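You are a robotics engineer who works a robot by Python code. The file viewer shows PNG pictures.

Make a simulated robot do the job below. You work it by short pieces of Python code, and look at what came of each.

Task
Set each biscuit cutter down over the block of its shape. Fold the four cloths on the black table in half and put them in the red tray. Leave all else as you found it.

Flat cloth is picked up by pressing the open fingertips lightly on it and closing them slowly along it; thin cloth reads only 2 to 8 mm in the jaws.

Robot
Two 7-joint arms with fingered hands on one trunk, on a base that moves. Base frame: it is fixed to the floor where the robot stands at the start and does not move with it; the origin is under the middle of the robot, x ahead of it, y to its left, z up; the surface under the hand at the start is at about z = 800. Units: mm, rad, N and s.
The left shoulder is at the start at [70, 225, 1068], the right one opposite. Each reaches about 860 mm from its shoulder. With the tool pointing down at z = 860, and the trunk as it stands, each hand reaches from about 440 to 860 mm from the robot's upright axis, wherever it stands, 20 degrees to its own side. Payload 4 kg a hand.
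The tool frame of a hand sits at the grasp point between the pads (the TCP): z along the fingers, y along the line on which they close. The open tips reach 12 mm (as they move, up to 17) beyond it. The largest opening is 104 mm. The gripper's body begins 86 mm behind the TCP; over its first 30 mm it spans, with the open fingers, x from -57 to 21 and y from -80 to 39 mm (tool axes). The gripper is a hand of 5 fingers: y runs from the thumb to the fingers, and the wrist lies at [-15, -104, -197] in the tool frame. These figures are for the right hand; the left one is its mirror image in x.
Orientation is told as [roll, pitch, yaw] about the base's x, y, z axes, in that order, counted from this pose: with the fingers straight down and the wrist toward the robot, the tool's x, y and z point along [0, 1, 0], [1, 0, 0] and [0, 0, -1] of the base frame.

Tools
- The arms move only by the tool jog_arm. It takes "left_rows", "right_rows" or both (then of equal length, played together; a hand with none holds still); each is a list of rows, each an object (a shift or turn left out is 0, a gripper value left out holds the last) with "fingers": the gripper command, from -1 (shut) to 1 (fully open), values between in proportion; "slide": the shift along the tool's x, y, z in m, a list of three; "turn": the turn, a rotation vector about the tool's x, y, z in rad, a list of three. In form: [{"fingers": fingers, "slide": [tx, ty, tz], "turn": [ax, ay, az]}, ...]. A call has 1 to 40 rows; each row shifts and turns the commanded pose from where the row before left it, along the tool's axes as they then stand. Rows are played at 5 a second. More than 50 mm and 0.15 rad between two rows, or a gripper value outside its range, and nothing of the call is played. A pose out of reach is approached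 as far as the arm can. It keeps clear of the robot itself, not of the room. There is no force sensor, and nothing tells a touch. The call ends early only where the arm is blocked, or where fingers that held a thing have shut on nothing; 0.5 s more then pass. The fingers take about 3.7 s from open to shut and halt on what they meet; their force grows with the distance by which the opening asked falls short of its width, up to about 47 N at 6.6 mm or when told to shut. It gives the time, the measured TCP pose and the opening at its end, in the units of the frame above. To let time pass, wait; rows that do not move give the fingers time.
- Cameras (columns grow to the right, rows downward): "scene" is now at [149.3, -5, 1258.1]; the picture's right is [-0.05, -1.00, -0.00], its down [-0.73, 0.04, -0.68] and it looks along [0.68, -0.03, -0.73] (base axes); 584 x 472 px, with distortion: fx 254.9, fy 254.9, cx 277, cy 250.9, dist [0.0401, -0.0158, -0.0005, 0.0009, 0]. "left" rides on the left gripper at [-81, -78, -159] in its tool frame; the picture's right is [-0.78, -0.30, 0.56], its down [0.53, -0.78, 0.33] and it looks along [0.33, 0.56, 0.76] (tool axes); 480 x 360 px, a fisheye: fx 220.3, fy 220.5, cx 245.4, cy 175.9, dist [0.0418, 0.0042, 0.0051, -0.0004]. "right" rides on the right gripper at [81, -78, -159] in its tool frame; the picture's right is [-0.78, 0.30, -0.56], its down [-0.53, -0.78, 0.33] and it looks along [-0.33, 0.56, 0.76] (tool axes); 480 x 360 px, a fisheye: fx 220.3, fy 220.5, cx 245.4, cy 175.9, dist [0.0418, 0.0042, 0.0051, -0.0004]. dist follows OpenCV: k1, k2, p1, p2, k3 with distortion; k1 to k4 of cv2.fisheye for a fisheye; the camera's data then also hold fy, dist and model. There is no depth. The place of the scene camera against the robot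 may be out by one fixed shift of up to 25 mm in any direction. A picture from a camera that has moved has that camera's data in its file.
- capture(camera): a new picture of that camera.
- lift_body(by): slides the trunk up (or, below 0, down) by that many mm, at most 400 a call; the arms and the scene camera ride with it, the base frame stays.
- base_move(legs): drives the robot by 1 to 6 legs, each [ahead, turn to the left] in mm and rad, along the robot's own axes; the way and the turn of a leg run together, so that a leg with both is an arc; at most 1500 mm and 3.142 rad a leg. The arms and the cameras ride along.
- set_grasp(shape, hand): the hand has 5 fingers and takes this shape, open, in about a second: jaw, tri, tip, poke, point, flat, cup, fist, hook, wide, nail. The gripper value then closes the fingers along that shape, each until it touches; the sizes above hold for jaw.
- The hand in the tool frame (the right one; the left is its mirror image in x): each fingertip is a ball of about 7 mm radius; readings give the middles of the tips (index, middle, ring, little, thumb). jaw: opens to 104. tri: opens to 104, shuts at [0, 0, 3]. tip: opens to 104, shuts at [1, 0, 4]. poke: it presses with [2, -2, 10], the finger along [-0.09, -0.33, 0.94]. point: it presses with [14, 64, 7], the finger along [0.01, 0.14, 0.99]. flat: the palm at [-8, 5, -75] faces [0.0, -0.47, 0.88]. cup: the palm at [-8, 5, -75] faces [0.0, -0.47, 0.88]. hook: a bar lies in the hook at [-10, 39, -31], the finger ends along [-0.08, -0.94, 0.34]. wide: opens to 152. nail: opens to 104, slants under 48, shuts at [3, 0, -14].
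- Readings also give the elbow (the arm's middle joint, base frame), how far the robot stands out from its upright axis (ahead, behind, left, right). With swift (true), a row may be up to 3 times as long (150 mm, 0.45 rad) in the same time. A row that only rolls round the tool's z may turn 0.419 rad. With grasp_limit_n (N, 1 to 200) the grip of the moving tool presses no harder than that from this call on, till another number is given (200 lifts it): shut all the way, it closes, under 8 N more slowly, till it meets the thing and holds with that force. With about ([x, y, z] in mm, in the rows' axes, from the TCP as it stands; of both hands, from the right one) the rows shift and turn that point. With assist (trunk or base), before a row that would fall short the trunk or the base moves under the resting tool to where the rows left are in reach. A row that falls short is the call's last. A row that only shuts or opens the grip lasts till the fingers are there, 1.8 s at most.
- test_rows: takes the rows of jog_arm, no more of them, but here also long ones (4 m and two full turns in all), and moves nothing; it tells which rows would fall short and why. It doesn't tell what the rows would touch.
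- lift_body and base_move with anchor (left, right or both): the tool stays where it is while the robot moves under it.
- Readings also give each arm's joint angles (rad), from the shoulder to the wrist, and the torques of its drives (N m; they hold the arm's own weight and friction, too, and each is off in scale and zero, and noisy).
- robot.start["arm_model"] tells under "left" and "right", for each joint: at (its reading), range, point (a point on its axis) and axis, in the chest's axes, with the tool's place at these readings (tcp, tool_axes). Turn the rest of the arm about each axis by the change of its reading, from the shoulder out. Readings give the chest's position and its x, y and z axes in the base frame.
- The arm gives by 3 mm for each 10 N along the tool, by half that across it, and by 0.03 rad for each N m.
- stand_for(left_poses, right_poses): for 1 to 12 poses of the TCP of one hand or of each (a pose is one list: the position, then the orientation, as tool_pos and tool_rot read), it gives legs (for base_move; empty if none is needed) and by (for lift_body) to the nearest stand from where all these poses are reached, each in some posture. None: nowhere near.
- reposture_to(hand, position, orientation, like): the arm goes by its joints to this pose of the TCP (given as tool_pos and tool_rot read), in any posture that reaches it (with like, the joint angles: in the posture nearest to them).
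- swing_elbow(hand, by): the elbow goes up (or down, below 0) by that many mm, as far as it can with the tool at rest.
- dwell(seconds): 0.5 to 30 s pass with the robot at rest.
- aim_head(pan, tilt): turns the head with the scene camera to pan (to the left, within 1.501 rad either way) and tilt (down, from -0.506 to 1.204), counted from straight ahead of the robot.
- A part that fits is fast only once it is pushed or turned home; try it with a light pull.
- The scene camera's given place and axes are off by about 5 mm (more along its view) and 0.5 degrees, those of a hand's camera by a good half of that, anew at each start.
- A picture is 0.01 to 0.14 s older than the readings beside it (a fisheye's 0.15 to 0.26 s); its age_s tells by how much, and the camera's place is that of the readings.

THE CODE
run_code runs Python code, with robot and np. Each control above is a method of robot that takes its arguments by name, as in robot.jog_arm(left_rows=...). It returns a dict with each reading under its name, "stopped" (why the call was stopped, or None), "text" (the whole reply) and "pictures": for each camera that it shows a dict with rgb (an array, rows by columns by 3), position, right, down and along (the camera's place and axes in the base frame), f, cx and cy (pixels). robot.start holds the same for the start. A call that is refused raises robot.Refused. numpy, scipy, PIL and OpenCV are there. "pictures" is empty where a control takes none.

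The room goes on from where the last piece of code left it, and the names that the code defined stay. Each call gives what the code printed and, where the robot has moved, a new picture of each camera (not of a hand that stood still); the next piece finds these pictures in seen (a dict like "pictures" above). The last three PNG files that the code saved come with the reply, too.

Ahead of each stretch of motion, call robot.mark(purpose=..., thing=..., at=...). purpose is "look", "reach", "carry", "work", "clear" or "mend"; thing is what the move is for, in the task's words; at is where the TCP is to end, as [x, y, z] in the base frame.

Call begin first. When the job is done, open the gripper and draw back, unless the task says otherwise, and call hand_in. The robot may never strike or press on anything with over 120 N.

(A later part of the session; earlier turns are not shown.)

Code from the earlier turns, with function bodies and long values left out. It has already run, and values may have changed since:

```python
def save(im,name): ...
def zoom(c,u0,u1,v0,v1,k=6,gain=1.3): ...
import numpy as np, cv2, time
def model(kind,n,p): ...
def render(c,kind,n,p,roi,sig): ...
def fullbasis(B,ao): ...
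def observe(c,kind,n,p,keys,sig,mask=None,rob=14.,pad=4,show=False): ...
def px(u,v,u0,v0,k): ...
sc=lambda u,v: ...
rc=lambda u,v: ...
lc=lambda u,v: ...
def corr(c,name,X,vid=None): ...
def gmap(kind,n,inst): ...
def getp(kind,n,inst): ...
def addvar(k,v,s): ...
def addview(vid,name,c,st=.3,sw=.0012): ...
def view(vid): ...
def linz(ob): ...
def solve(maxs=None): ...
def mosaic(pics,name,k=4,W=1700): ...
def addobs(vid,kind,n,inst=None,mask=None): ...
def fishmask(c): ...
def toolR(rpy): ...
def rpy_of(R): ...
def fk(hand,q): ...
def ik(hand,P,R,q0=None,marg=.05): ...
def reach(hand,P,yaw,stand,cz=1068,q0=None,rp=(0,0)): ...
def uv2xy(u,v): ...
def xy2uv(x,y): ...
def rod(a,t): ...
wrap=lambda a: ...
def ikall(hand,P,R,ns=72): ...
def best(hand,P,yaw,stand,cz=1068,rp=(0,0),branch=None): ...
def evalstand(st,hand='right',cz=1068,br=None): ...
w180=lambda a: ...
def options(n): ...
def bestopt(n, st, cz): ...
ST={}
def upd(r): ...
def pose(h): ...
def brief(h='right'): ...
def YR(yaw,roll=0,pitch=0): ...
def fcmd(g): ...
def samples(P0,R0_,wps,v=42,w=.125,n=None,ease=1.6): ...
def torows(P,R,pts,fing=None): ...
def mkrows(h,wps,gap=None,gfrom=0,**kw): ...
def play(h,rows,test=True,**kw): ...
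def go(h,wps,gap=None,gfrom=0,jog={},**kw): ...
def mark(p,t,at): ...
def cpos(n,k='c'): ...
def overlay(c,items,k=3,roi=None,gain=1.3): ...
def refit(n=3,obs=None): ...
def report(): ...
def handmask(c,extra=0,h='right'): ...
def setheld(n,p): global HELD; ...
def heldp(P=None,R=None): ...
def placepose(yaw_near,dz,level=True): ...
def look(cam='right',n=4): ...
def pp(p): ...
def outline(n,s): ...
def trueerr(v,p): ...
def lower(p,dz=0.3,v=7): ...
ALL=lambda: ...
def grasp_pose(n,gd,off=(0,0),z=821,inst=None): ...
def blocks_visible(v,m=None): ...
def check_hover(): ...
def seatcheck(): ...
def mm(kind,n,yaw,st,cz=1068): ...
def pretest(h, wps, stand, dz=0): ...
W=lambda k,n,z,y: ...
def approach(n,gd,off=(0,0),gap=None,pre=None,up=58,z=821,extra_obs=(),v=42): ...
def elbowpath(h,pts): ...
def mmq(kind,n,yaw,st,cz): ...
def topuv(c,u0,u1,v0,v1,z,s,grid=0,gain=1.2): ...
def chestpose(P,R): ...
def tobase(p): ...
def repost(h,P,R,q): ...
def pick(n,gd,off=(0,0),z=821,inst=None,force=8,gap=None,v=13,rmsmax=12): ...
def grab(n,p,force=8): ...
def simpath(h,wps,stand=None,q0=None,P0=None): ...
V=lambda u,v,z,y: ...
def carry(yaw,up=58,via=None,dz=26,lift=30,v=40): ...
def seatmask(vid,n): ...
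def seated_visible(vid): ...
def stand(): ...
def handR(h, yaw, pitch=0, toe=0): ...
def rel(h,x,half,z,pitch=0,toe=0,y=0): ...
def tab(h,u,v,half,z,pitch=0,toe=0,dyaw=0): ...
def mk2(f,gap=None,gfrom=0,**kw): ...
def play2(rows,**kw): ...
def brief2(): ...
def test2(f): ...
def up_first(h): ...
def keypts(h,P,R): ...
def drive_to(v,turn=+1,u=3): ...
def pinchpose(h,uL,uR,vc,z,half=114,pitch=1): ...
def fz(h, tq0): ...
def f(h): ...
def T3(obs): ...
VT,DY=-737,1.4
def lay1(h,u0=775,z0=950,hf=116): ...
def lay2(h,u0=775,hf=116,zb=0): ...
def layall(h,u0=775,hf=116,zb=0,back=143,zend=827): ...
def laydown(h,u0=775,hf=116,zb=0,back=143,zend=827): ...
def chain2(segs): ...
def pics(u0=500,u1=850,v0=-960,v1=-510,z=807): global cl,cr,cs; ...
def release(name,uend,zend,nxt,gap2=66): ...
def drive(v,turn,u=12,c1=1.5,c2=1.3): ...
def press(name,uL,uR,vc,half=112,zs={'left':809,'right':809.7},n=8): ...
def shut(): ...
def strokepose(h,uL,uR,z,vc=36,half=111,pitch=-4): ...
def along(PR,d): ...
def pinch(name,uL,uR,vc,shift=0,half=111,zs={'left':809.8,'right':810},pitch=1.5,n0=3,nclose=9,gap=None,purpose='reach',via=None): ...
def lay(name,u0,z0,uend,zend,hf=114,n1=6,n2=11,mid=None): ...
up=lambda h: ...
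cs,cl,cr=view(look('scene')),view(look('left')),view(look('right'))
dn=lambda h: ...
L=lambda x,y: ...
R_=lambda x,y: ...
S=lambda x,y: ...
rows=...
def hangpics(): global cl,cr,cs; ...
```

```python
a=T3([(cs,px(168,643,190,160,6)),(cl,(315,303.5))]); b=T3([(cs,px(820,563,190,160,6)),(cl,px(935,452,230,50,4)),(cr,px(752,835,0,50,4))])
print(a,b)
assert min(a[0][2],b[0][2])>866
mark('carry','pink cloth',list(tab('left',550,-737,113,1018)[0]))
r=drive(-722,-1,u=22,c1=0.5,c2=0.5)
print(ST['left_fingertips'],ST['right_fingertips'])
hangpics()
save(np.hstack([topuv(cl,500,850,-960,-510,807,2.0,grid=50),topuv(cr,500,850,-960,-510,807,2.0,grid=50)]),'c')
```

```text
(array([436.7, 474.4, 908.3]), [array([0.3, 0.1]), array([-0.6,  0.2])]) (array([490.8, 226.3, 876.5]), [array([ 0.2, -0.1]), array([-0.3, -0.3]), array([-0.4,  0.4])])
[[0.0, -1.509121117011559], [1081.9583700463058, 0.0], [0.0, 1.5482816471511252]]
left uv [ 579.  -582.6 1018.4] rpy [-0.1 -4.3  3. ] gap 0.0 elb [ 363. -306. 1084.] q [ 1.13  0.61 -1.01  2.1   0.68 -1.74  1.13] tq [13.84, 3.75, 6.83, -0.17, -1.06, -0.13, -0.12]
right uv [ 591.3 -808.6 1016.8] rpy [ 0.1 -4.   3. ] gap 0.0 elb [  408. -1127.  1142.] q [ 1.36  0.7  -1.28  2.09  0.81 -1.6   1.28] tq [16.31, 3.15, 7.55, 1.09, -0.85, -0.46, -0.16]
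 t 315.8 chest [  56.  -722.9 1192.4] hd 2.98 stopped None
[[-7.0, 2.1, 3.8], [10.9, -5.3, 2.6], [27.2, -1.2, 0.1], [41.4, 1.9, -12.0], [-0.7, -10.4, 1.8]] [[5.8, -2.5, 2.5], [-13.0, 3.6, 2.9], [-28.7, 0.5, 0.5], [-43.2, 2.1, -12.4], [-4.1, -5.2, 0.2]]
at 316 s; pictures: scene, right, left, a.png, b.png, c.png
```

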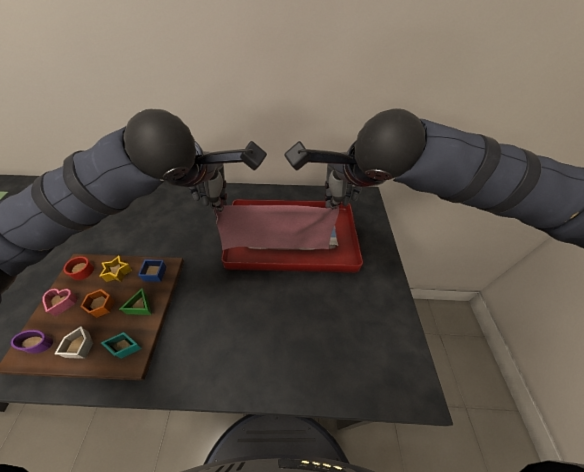

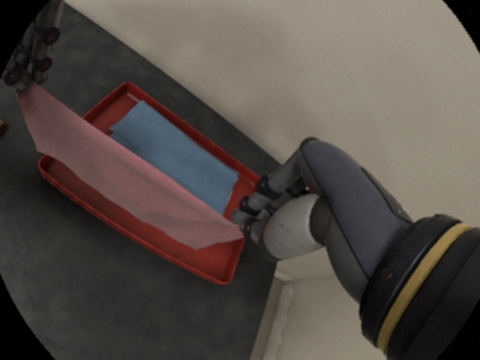

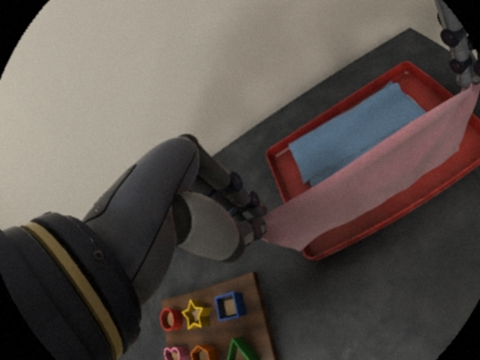

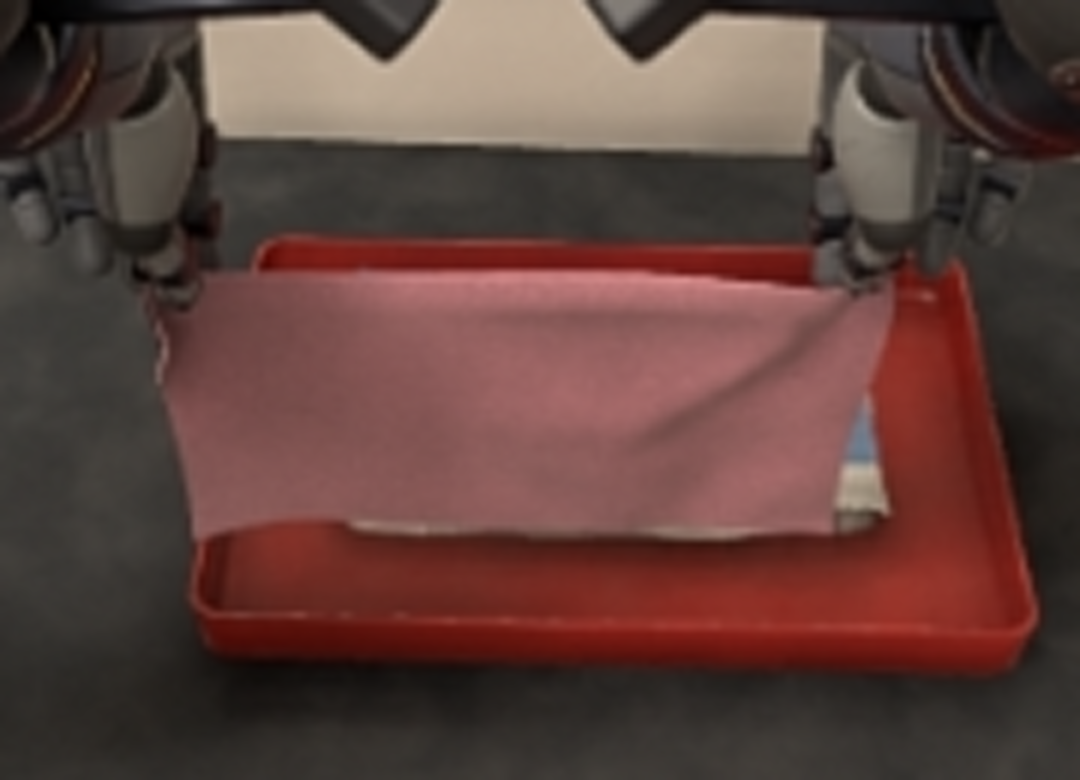

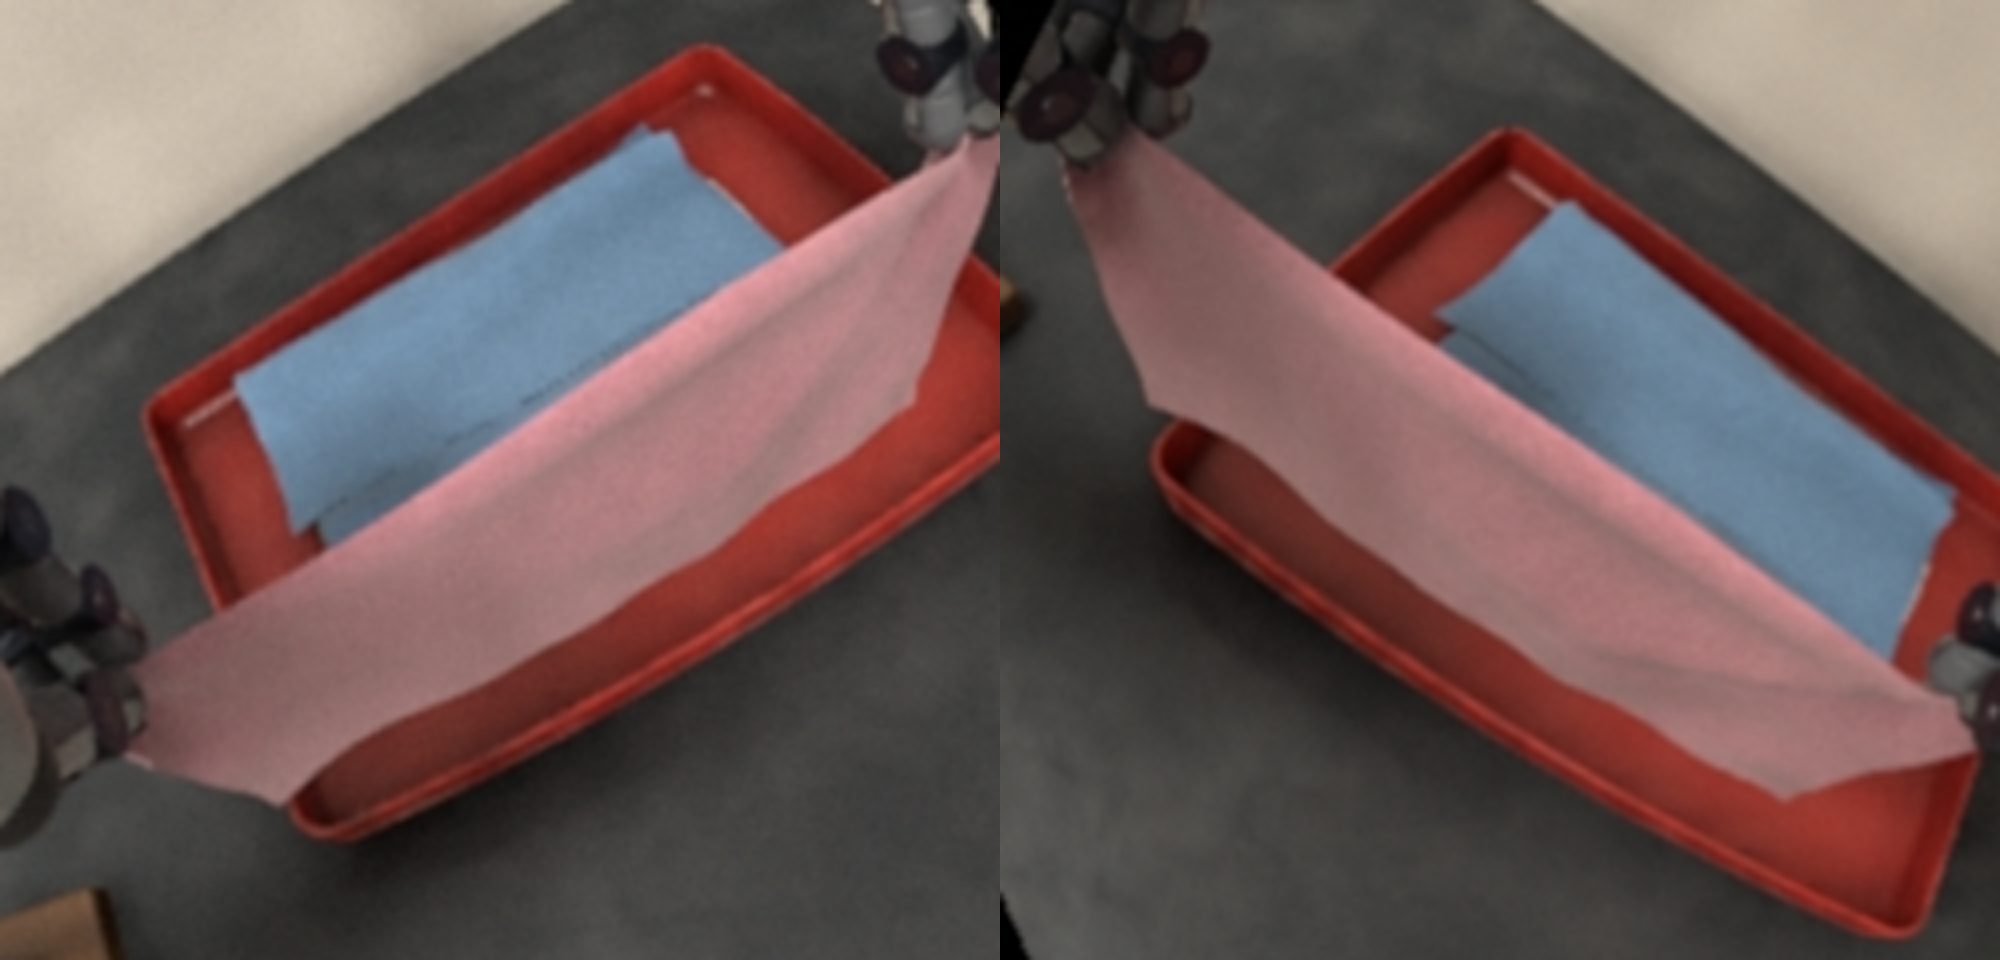

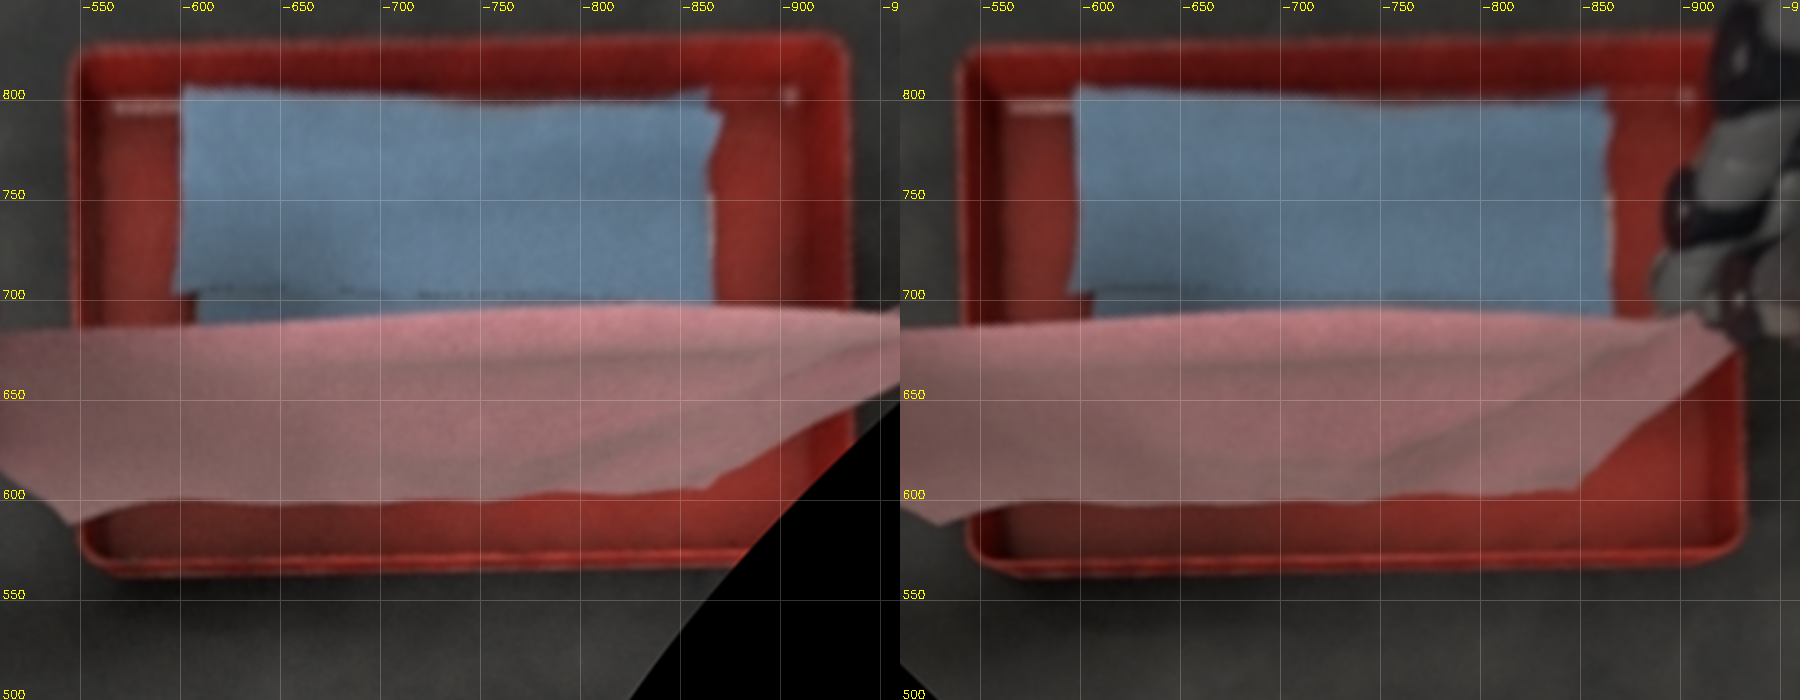

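```python
L=lambda x,y:(cl,px(x,y,230,50,4)); R_=lambda x,y:(cr,px(x-1000,y,0,50,4)); S=lambda x,y:(cs,px(x,y,190,160,6))
for n,o in [('near corner L',[L(280,805),R_(1148,403),S(197,545)]),('near corner R',[L(915,402),R_(1785,800),S(833,535)]),('apex R',[L(968,140),R_(1955,708),S(850,290)]),('apex L',[L(132,665),R_(1135,125),S(200,272)])]:
    p,e=T3(o); print(n,p,np.round([np.linalg.norm(x) for x in e],1))
save(np.hstack([zoom(cs,205,245,195,255,12,1.7),zoom(cs,315,355,195,255,12,1.7)]),'a')
```

```text
near corner L [ 571.9 -564.4  867.8] [0.6 1.3 0.5]
near corner R [ 585.4 -826.7  872.3] [0.6 0.4 0.3]
apex R [ 584.1 -810.2 1006.5] [0.7 0.9 0.2]
apex L [ 576.9 -590.2 1012.1] [1.5 1.1 0.3]
at 316 s; pictures: a.png
```

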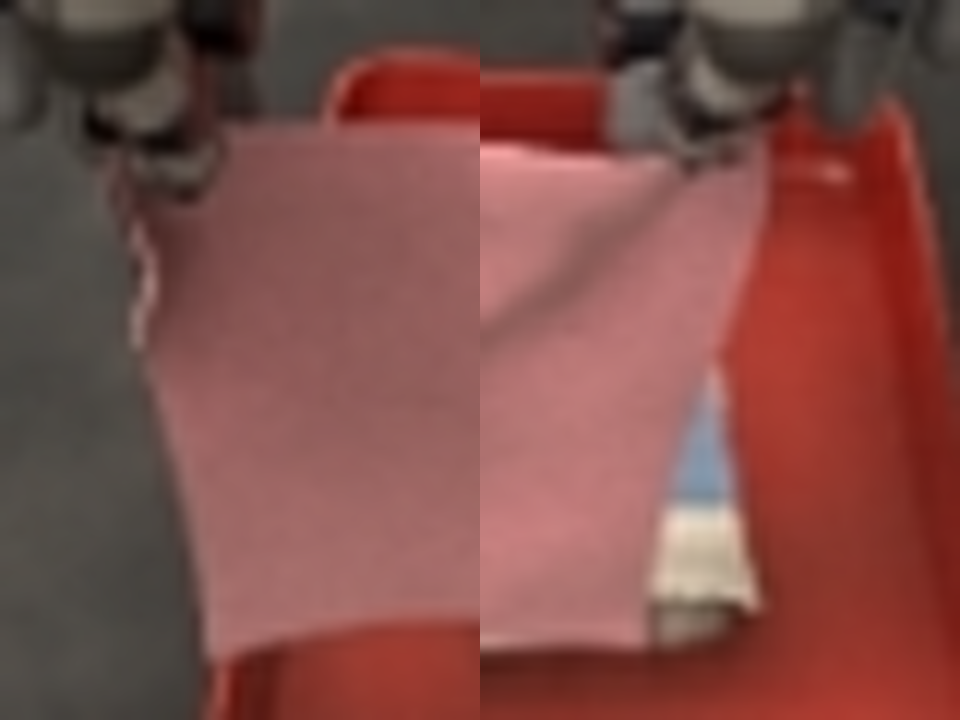

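```python
hf=113
mark('carry','pink cloth',list(tab('left',629,VT,hf,836,22,0,DY)[0]))
a=lambda h:[tab(h,700,VT+10,hf,1022,9,0,DY+0.5),tab(h,762,VT,hf,1012,13,0,DY),tab(h,773,VT,hf,996,14,0,DY)]
b=lambda h:[tab(h,759,VT,hf,975,15,0,DY),tab(h,748,VT,hf,956,16,0,DY),tab(h,686,VT,hf,893,20,0,DY),tab(h,629,VT,hf,836,22,0,DY)]
rows=chain2([(a,dict(n=9)),(b,dict(n=14))]); print([round(np.linalg.norm(x['slide'])*1000) for x in rows['right_rows']])
r=play2(rows); print(ST['left_fingertips'],ST['right_fingertips'])
pics(z=820)
```

```text
[11, 25, 25, 25, 25, 25, 25, 25, 11, 7, 17, 17, 17, 17, 17, 17, 17, 17, 17, 17, 17, 17, 7]
left uv [ 626.6 -624.5  836.4] rpy [ -0.1 -22.    1.5] gap 0.0 elb [ 316. -336.  985.] q [ 0.77  0.52 -1.28  1.84 -0.11 -1.25  1.34] tq [13.86, 2.49, 6.46, 1.5, -1.14, -0.32, -0.01]
right uv [ 631.8 -850.1  836. ] rpy [  0.1 -22.1   1.5] gap 0.0 elb [  343. -1151.  1036.] q [ 0.88  0.78 -1.43  1.94 -0.06 -1.18  1.51] tq [14.4, 4.71, 7.25, 3.74, -0.94, -0.42, -0.1]
 t 321.3 chest [  56.1 -723.3 1192.4] hd 2.97 stopped None
[[-7.0, 2.1, 3.8], [10.9, -5.3, 2.6], [27.2, -1.2, 0.1], [41.4, 1.9, -12.0], [-0.7, -10.4, 1.8]] [[5.8, -2.5, 2.5], [-9.5, 4.0, 3.2], [-28.7, 0.5, 0.5], [-43.2, 2.1, -12.4], [-2.6, -4.5, 0.3]]
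at 321 s; pictures: scene, right, left, a.png, b.png, c.png
```

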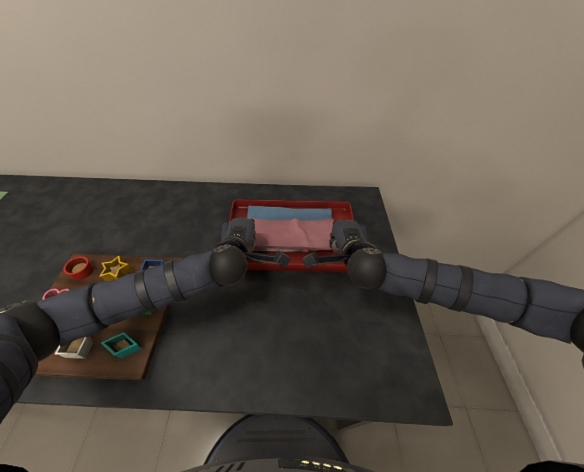

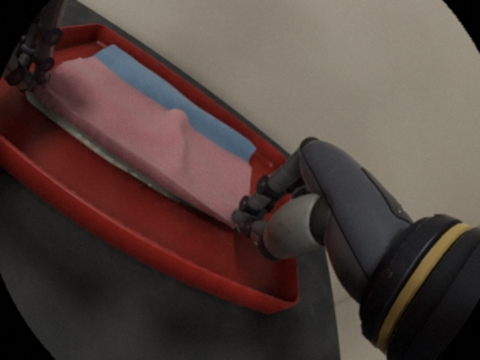

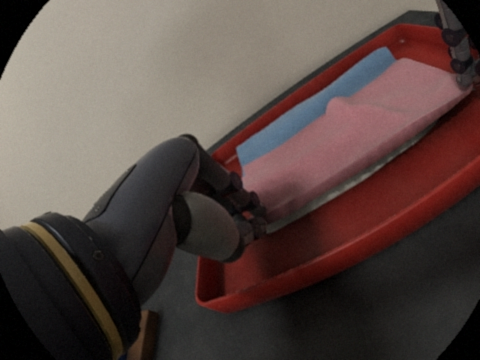

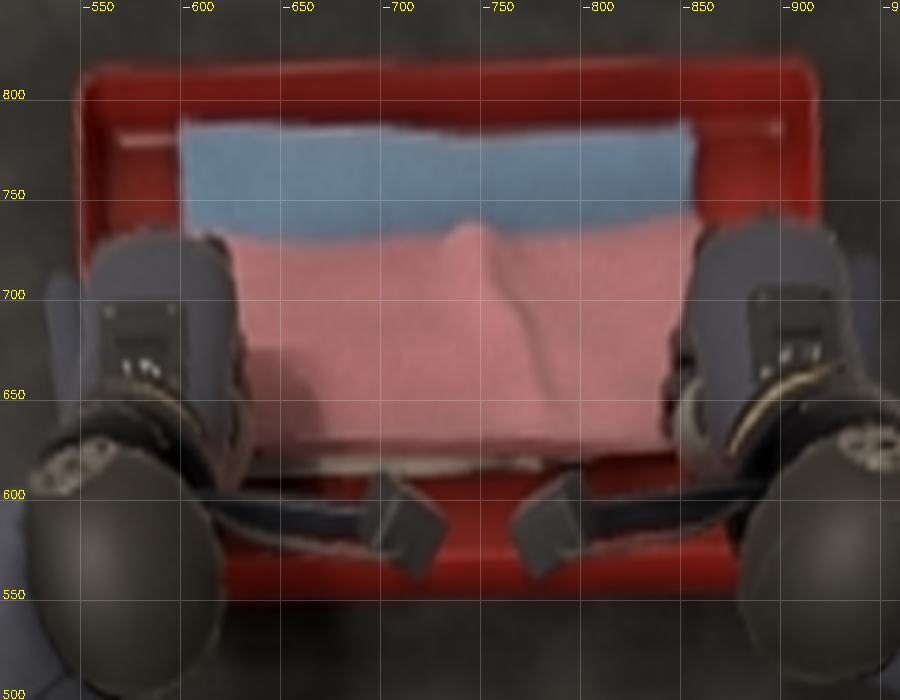

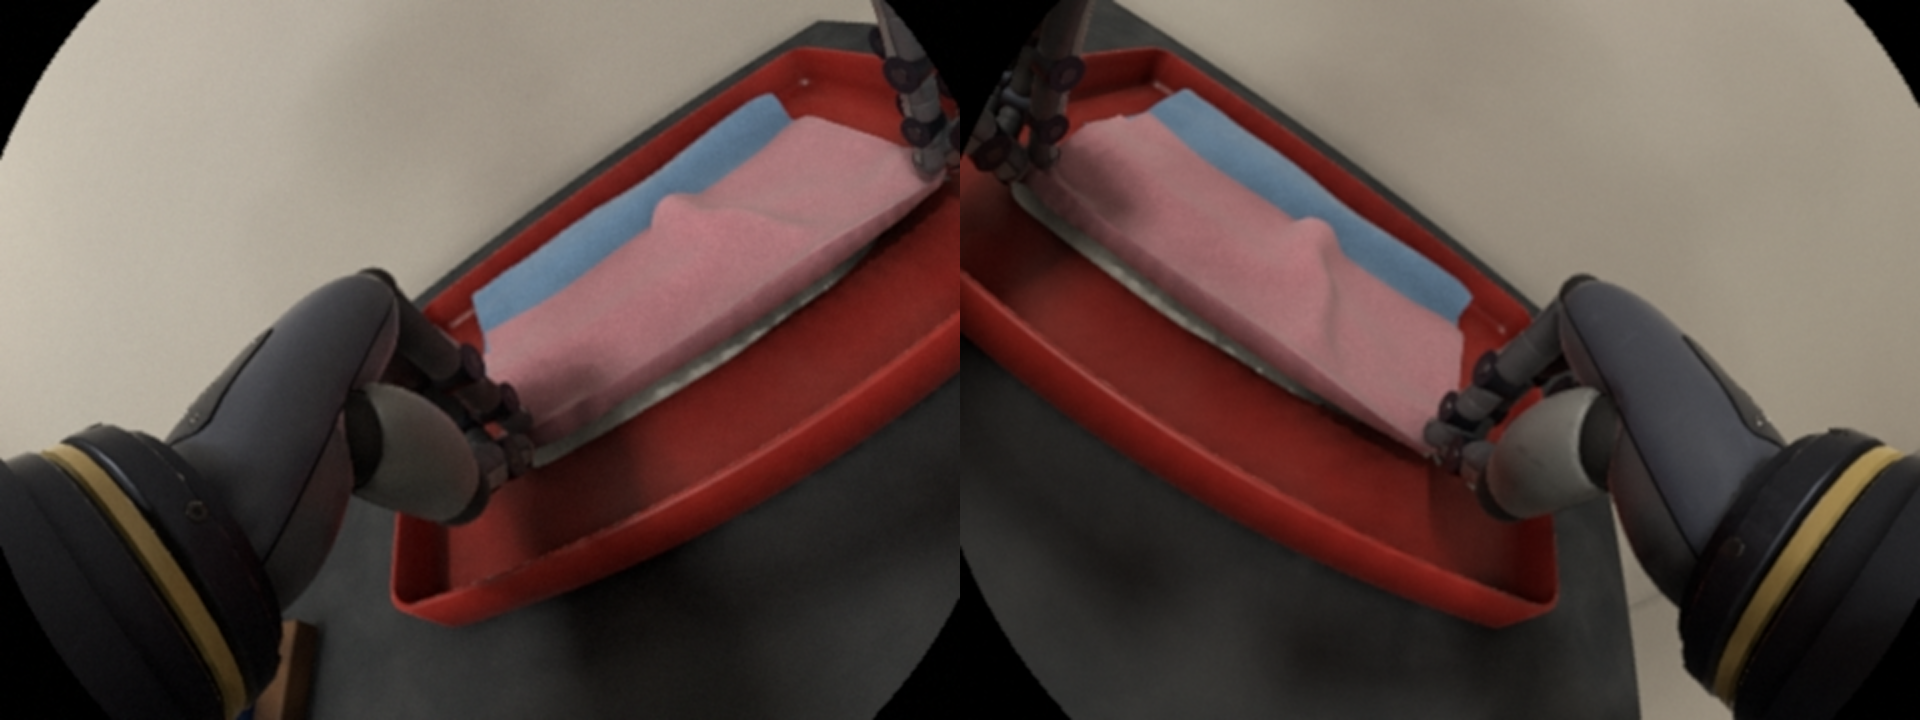

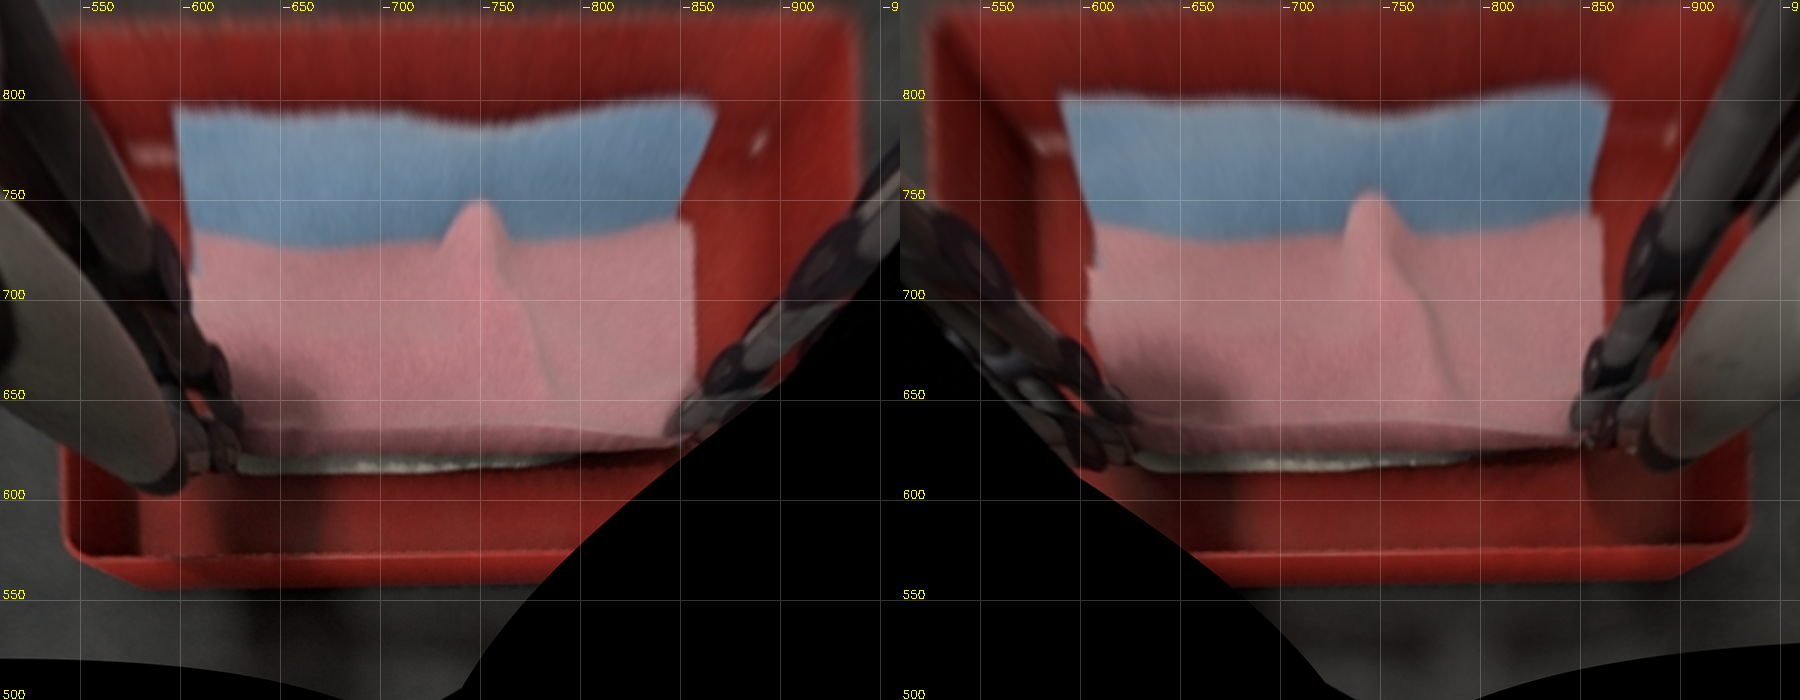

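```python
save(np.hstack([zoom(cl,220,290,135,205,12,1.6),zoom(cr,50,120,30,100,12,1.6)]),'a')
save(np.hstack([zoom(cl,370,440,35,105,12,1.6),zoom(cr,215,285,135,205,12,1.6)]),'b')
save(zoom(cs,235,350,195,260,12,1.6),'c')
```

```text
at 321 s; pictures: a.png, b.png, c.png
```

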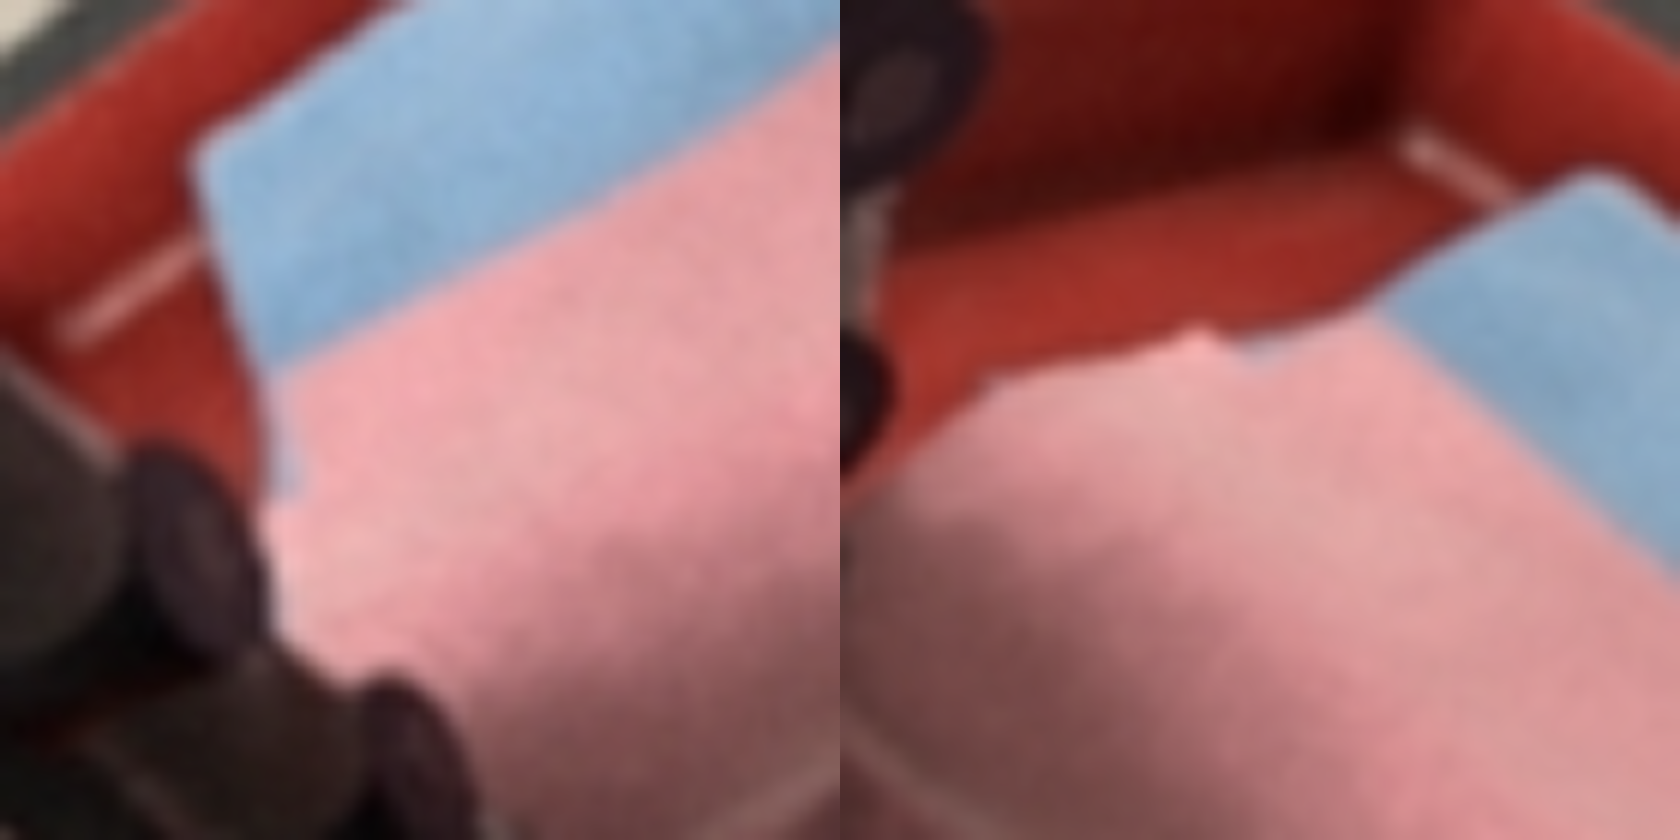

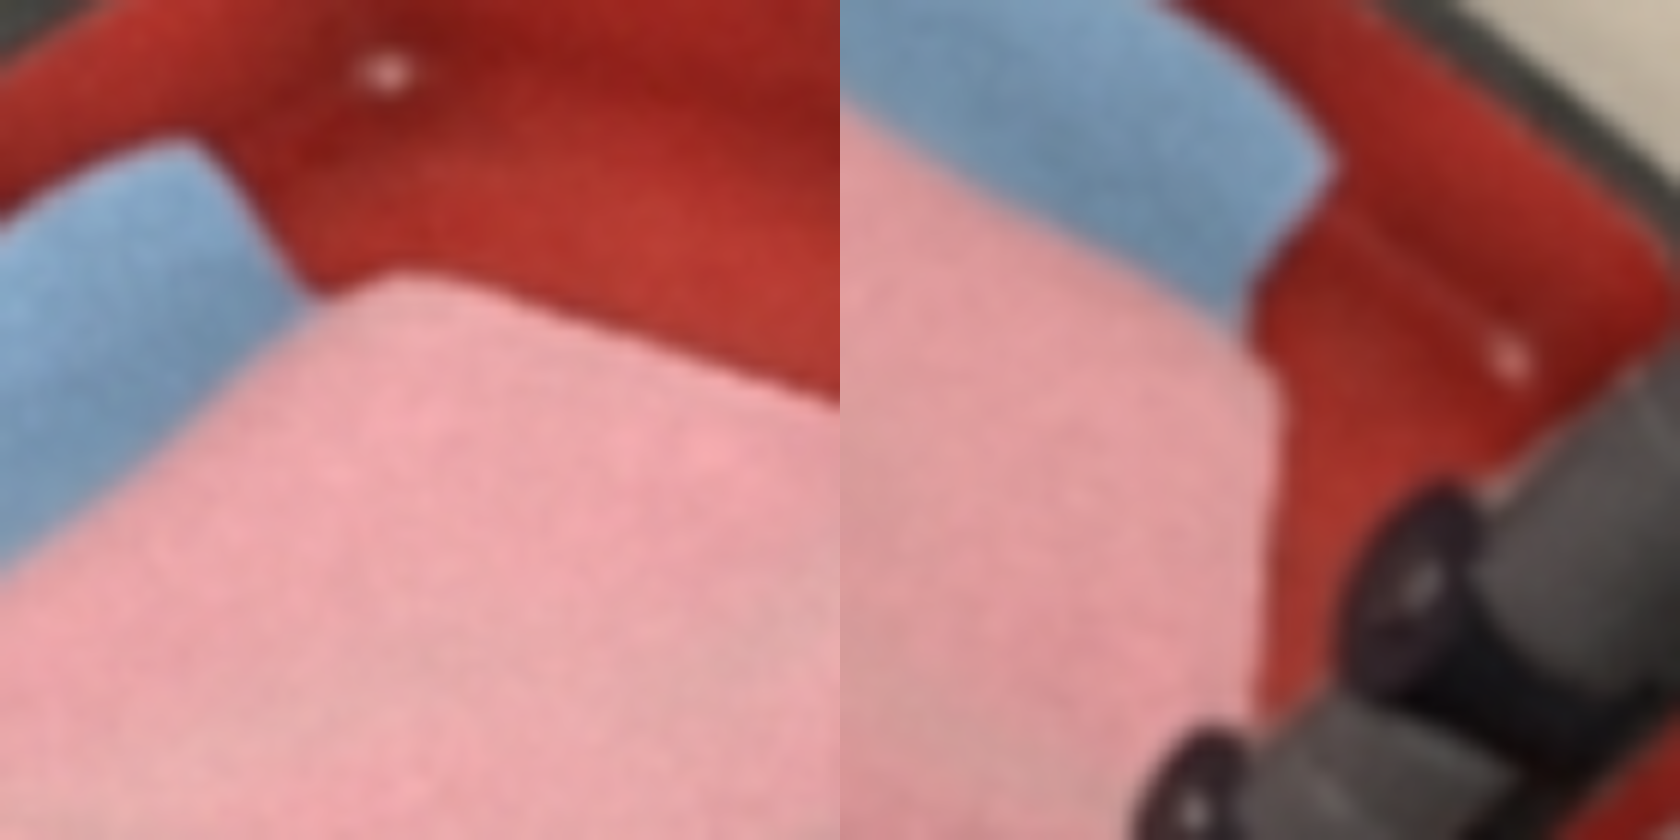

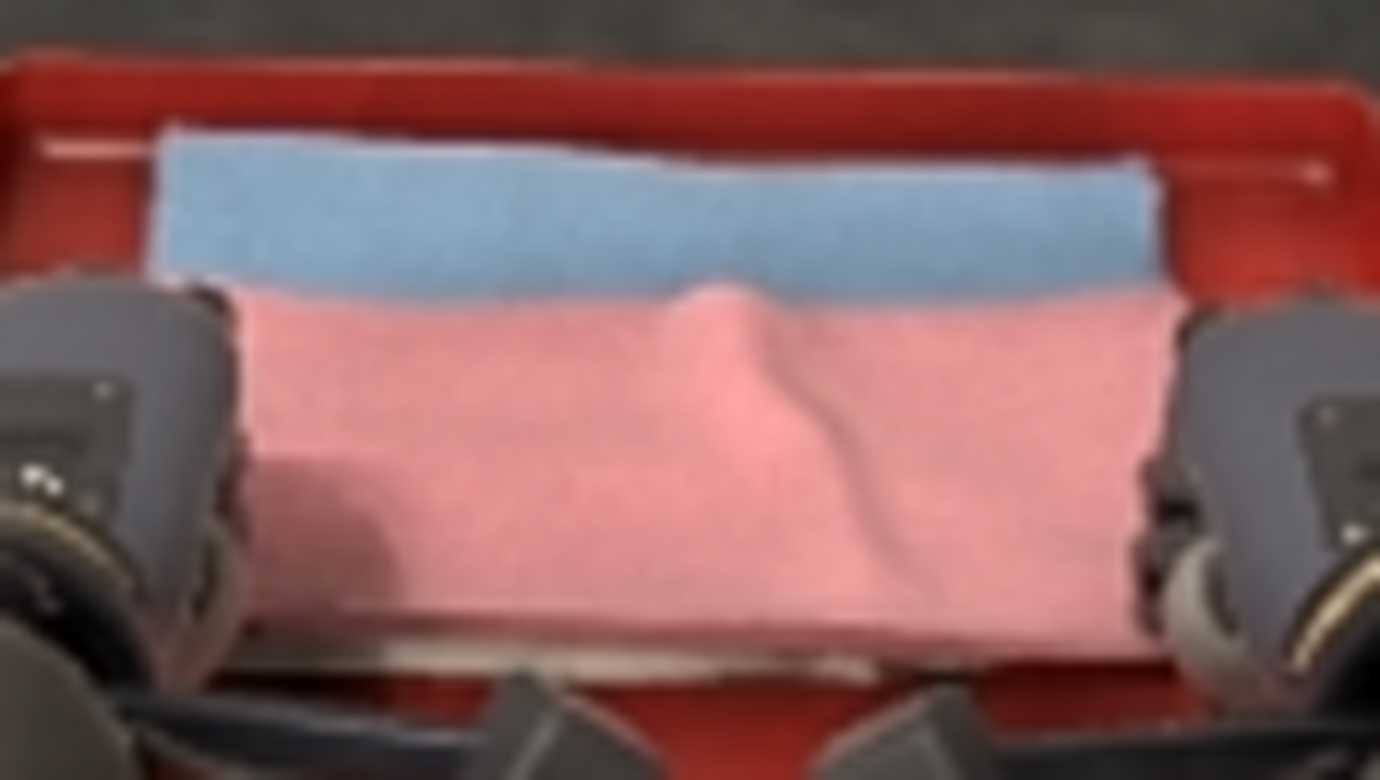

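```python
for n,o in [('L corner a',[(cl,px(262,508,220,135,12)),(cr,px(363,322,50,30,12))]),('L corner b',[(cl,px(275,380,220,135,12)),(cr,px(535,312,50,30,12)),(cs,px(155,272,235,195,12))]),
  ('R corner',[(cl,px(400,270,370,35,12)),(cr,px(442,385,215,135,12)),(cs,px(1180,293,235,195,12))]),('blue L',[(cl,px(188,160,220,135,12)),(cr,px(760,172,50,30,12)),(cs,px(165,128,235,195,12))]),
  ('blue R',[(cl,px(190,135,370,35,12)),(cr,px(500,165,215,135,12)),(cs,px(1158,175,235,195,12))]),('wrinkle',[(cl,(333,98.5)),(cr,(178,109)),(cs,px(720,282,235,195,12))])]:
    p,e=T3(o); print(n,p,np.round([np.linalg.norm(x) for x in e],1))
```

```text
L corner a [ 712.2 -605.8  821.8] [0.8 0.9]
L corner b [ 742.2 -603.9  815.8] [0.5 1.6 0.6]
R corner [ 744.1 -861.   817.1] [0.8 1.2 0.2]
blue L [ 780.7 -601.7  827.4] [0.9 1.  0.1]
blue R [ 769.5 -855.7  831.8] [0.9 1.  0.4]
wrinkle [ 722.8 -744.7  834.6] [1.8 1.2 0.5]
at 321 s; pictures: none, as the robot has not moved
```

```python
mark('mend','pink cloth',list(tab('left',752,VT,hf,952,14,0,DY)[0]))
rows=chain2([(lambda h:[tab(h,640,VT,hf,856,21,0,DY),tab(h,668,VT,hf,884,20,0,DY)],dict(n=5))])
r=play2(rows); print(ST['left_fingertips'],ST['right_fingertips'])
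pics(z=820)
```

```text
left uv [ 664.7 -624.4  883.3] rpy [  0.4 -19.8   1.3] gap 0.0 elb [ 346. -345. 1012.] q [ 0.9   0.49 -1.23  1.78  0.08 -1.28  1.23] tq [15.0, 2.63, 7.22, 1.9, -1.34, -0.11, -0.01]
right uv [ 670.8 -849.8  883.7] rpy [  0.2 -20.2   0.9] gap 0.0 elb [  366. -1145.  1062.] q [ 1.02  0.75 -1.39  1.89  0.15 -1.18  1.39] tq [16.33, 4.1, 7.97, 2.74, -0.97, -0.4, -0.13]
 t 322.7 chest [  56.2 -723.4 1192.5] hd 2.97 stopped None
[[-7.0, 2.1, 3.8], [10.9, -5.3, 2.6], [27.2, -1.2, 0.1], [41.4, 1.9, -12.0], [-0.7, -10.4, 1.8]] [[5.8, -2.5, 2.5], [-9.5, 4.0, 3.2], [-28.7, 0.5, 0.5], [-43.2, 2.1, -12.4], [-2.6, -4.5, 0.3]]
at 323 s; pictures: scene, right, left, a.png, b.png, c.png
```

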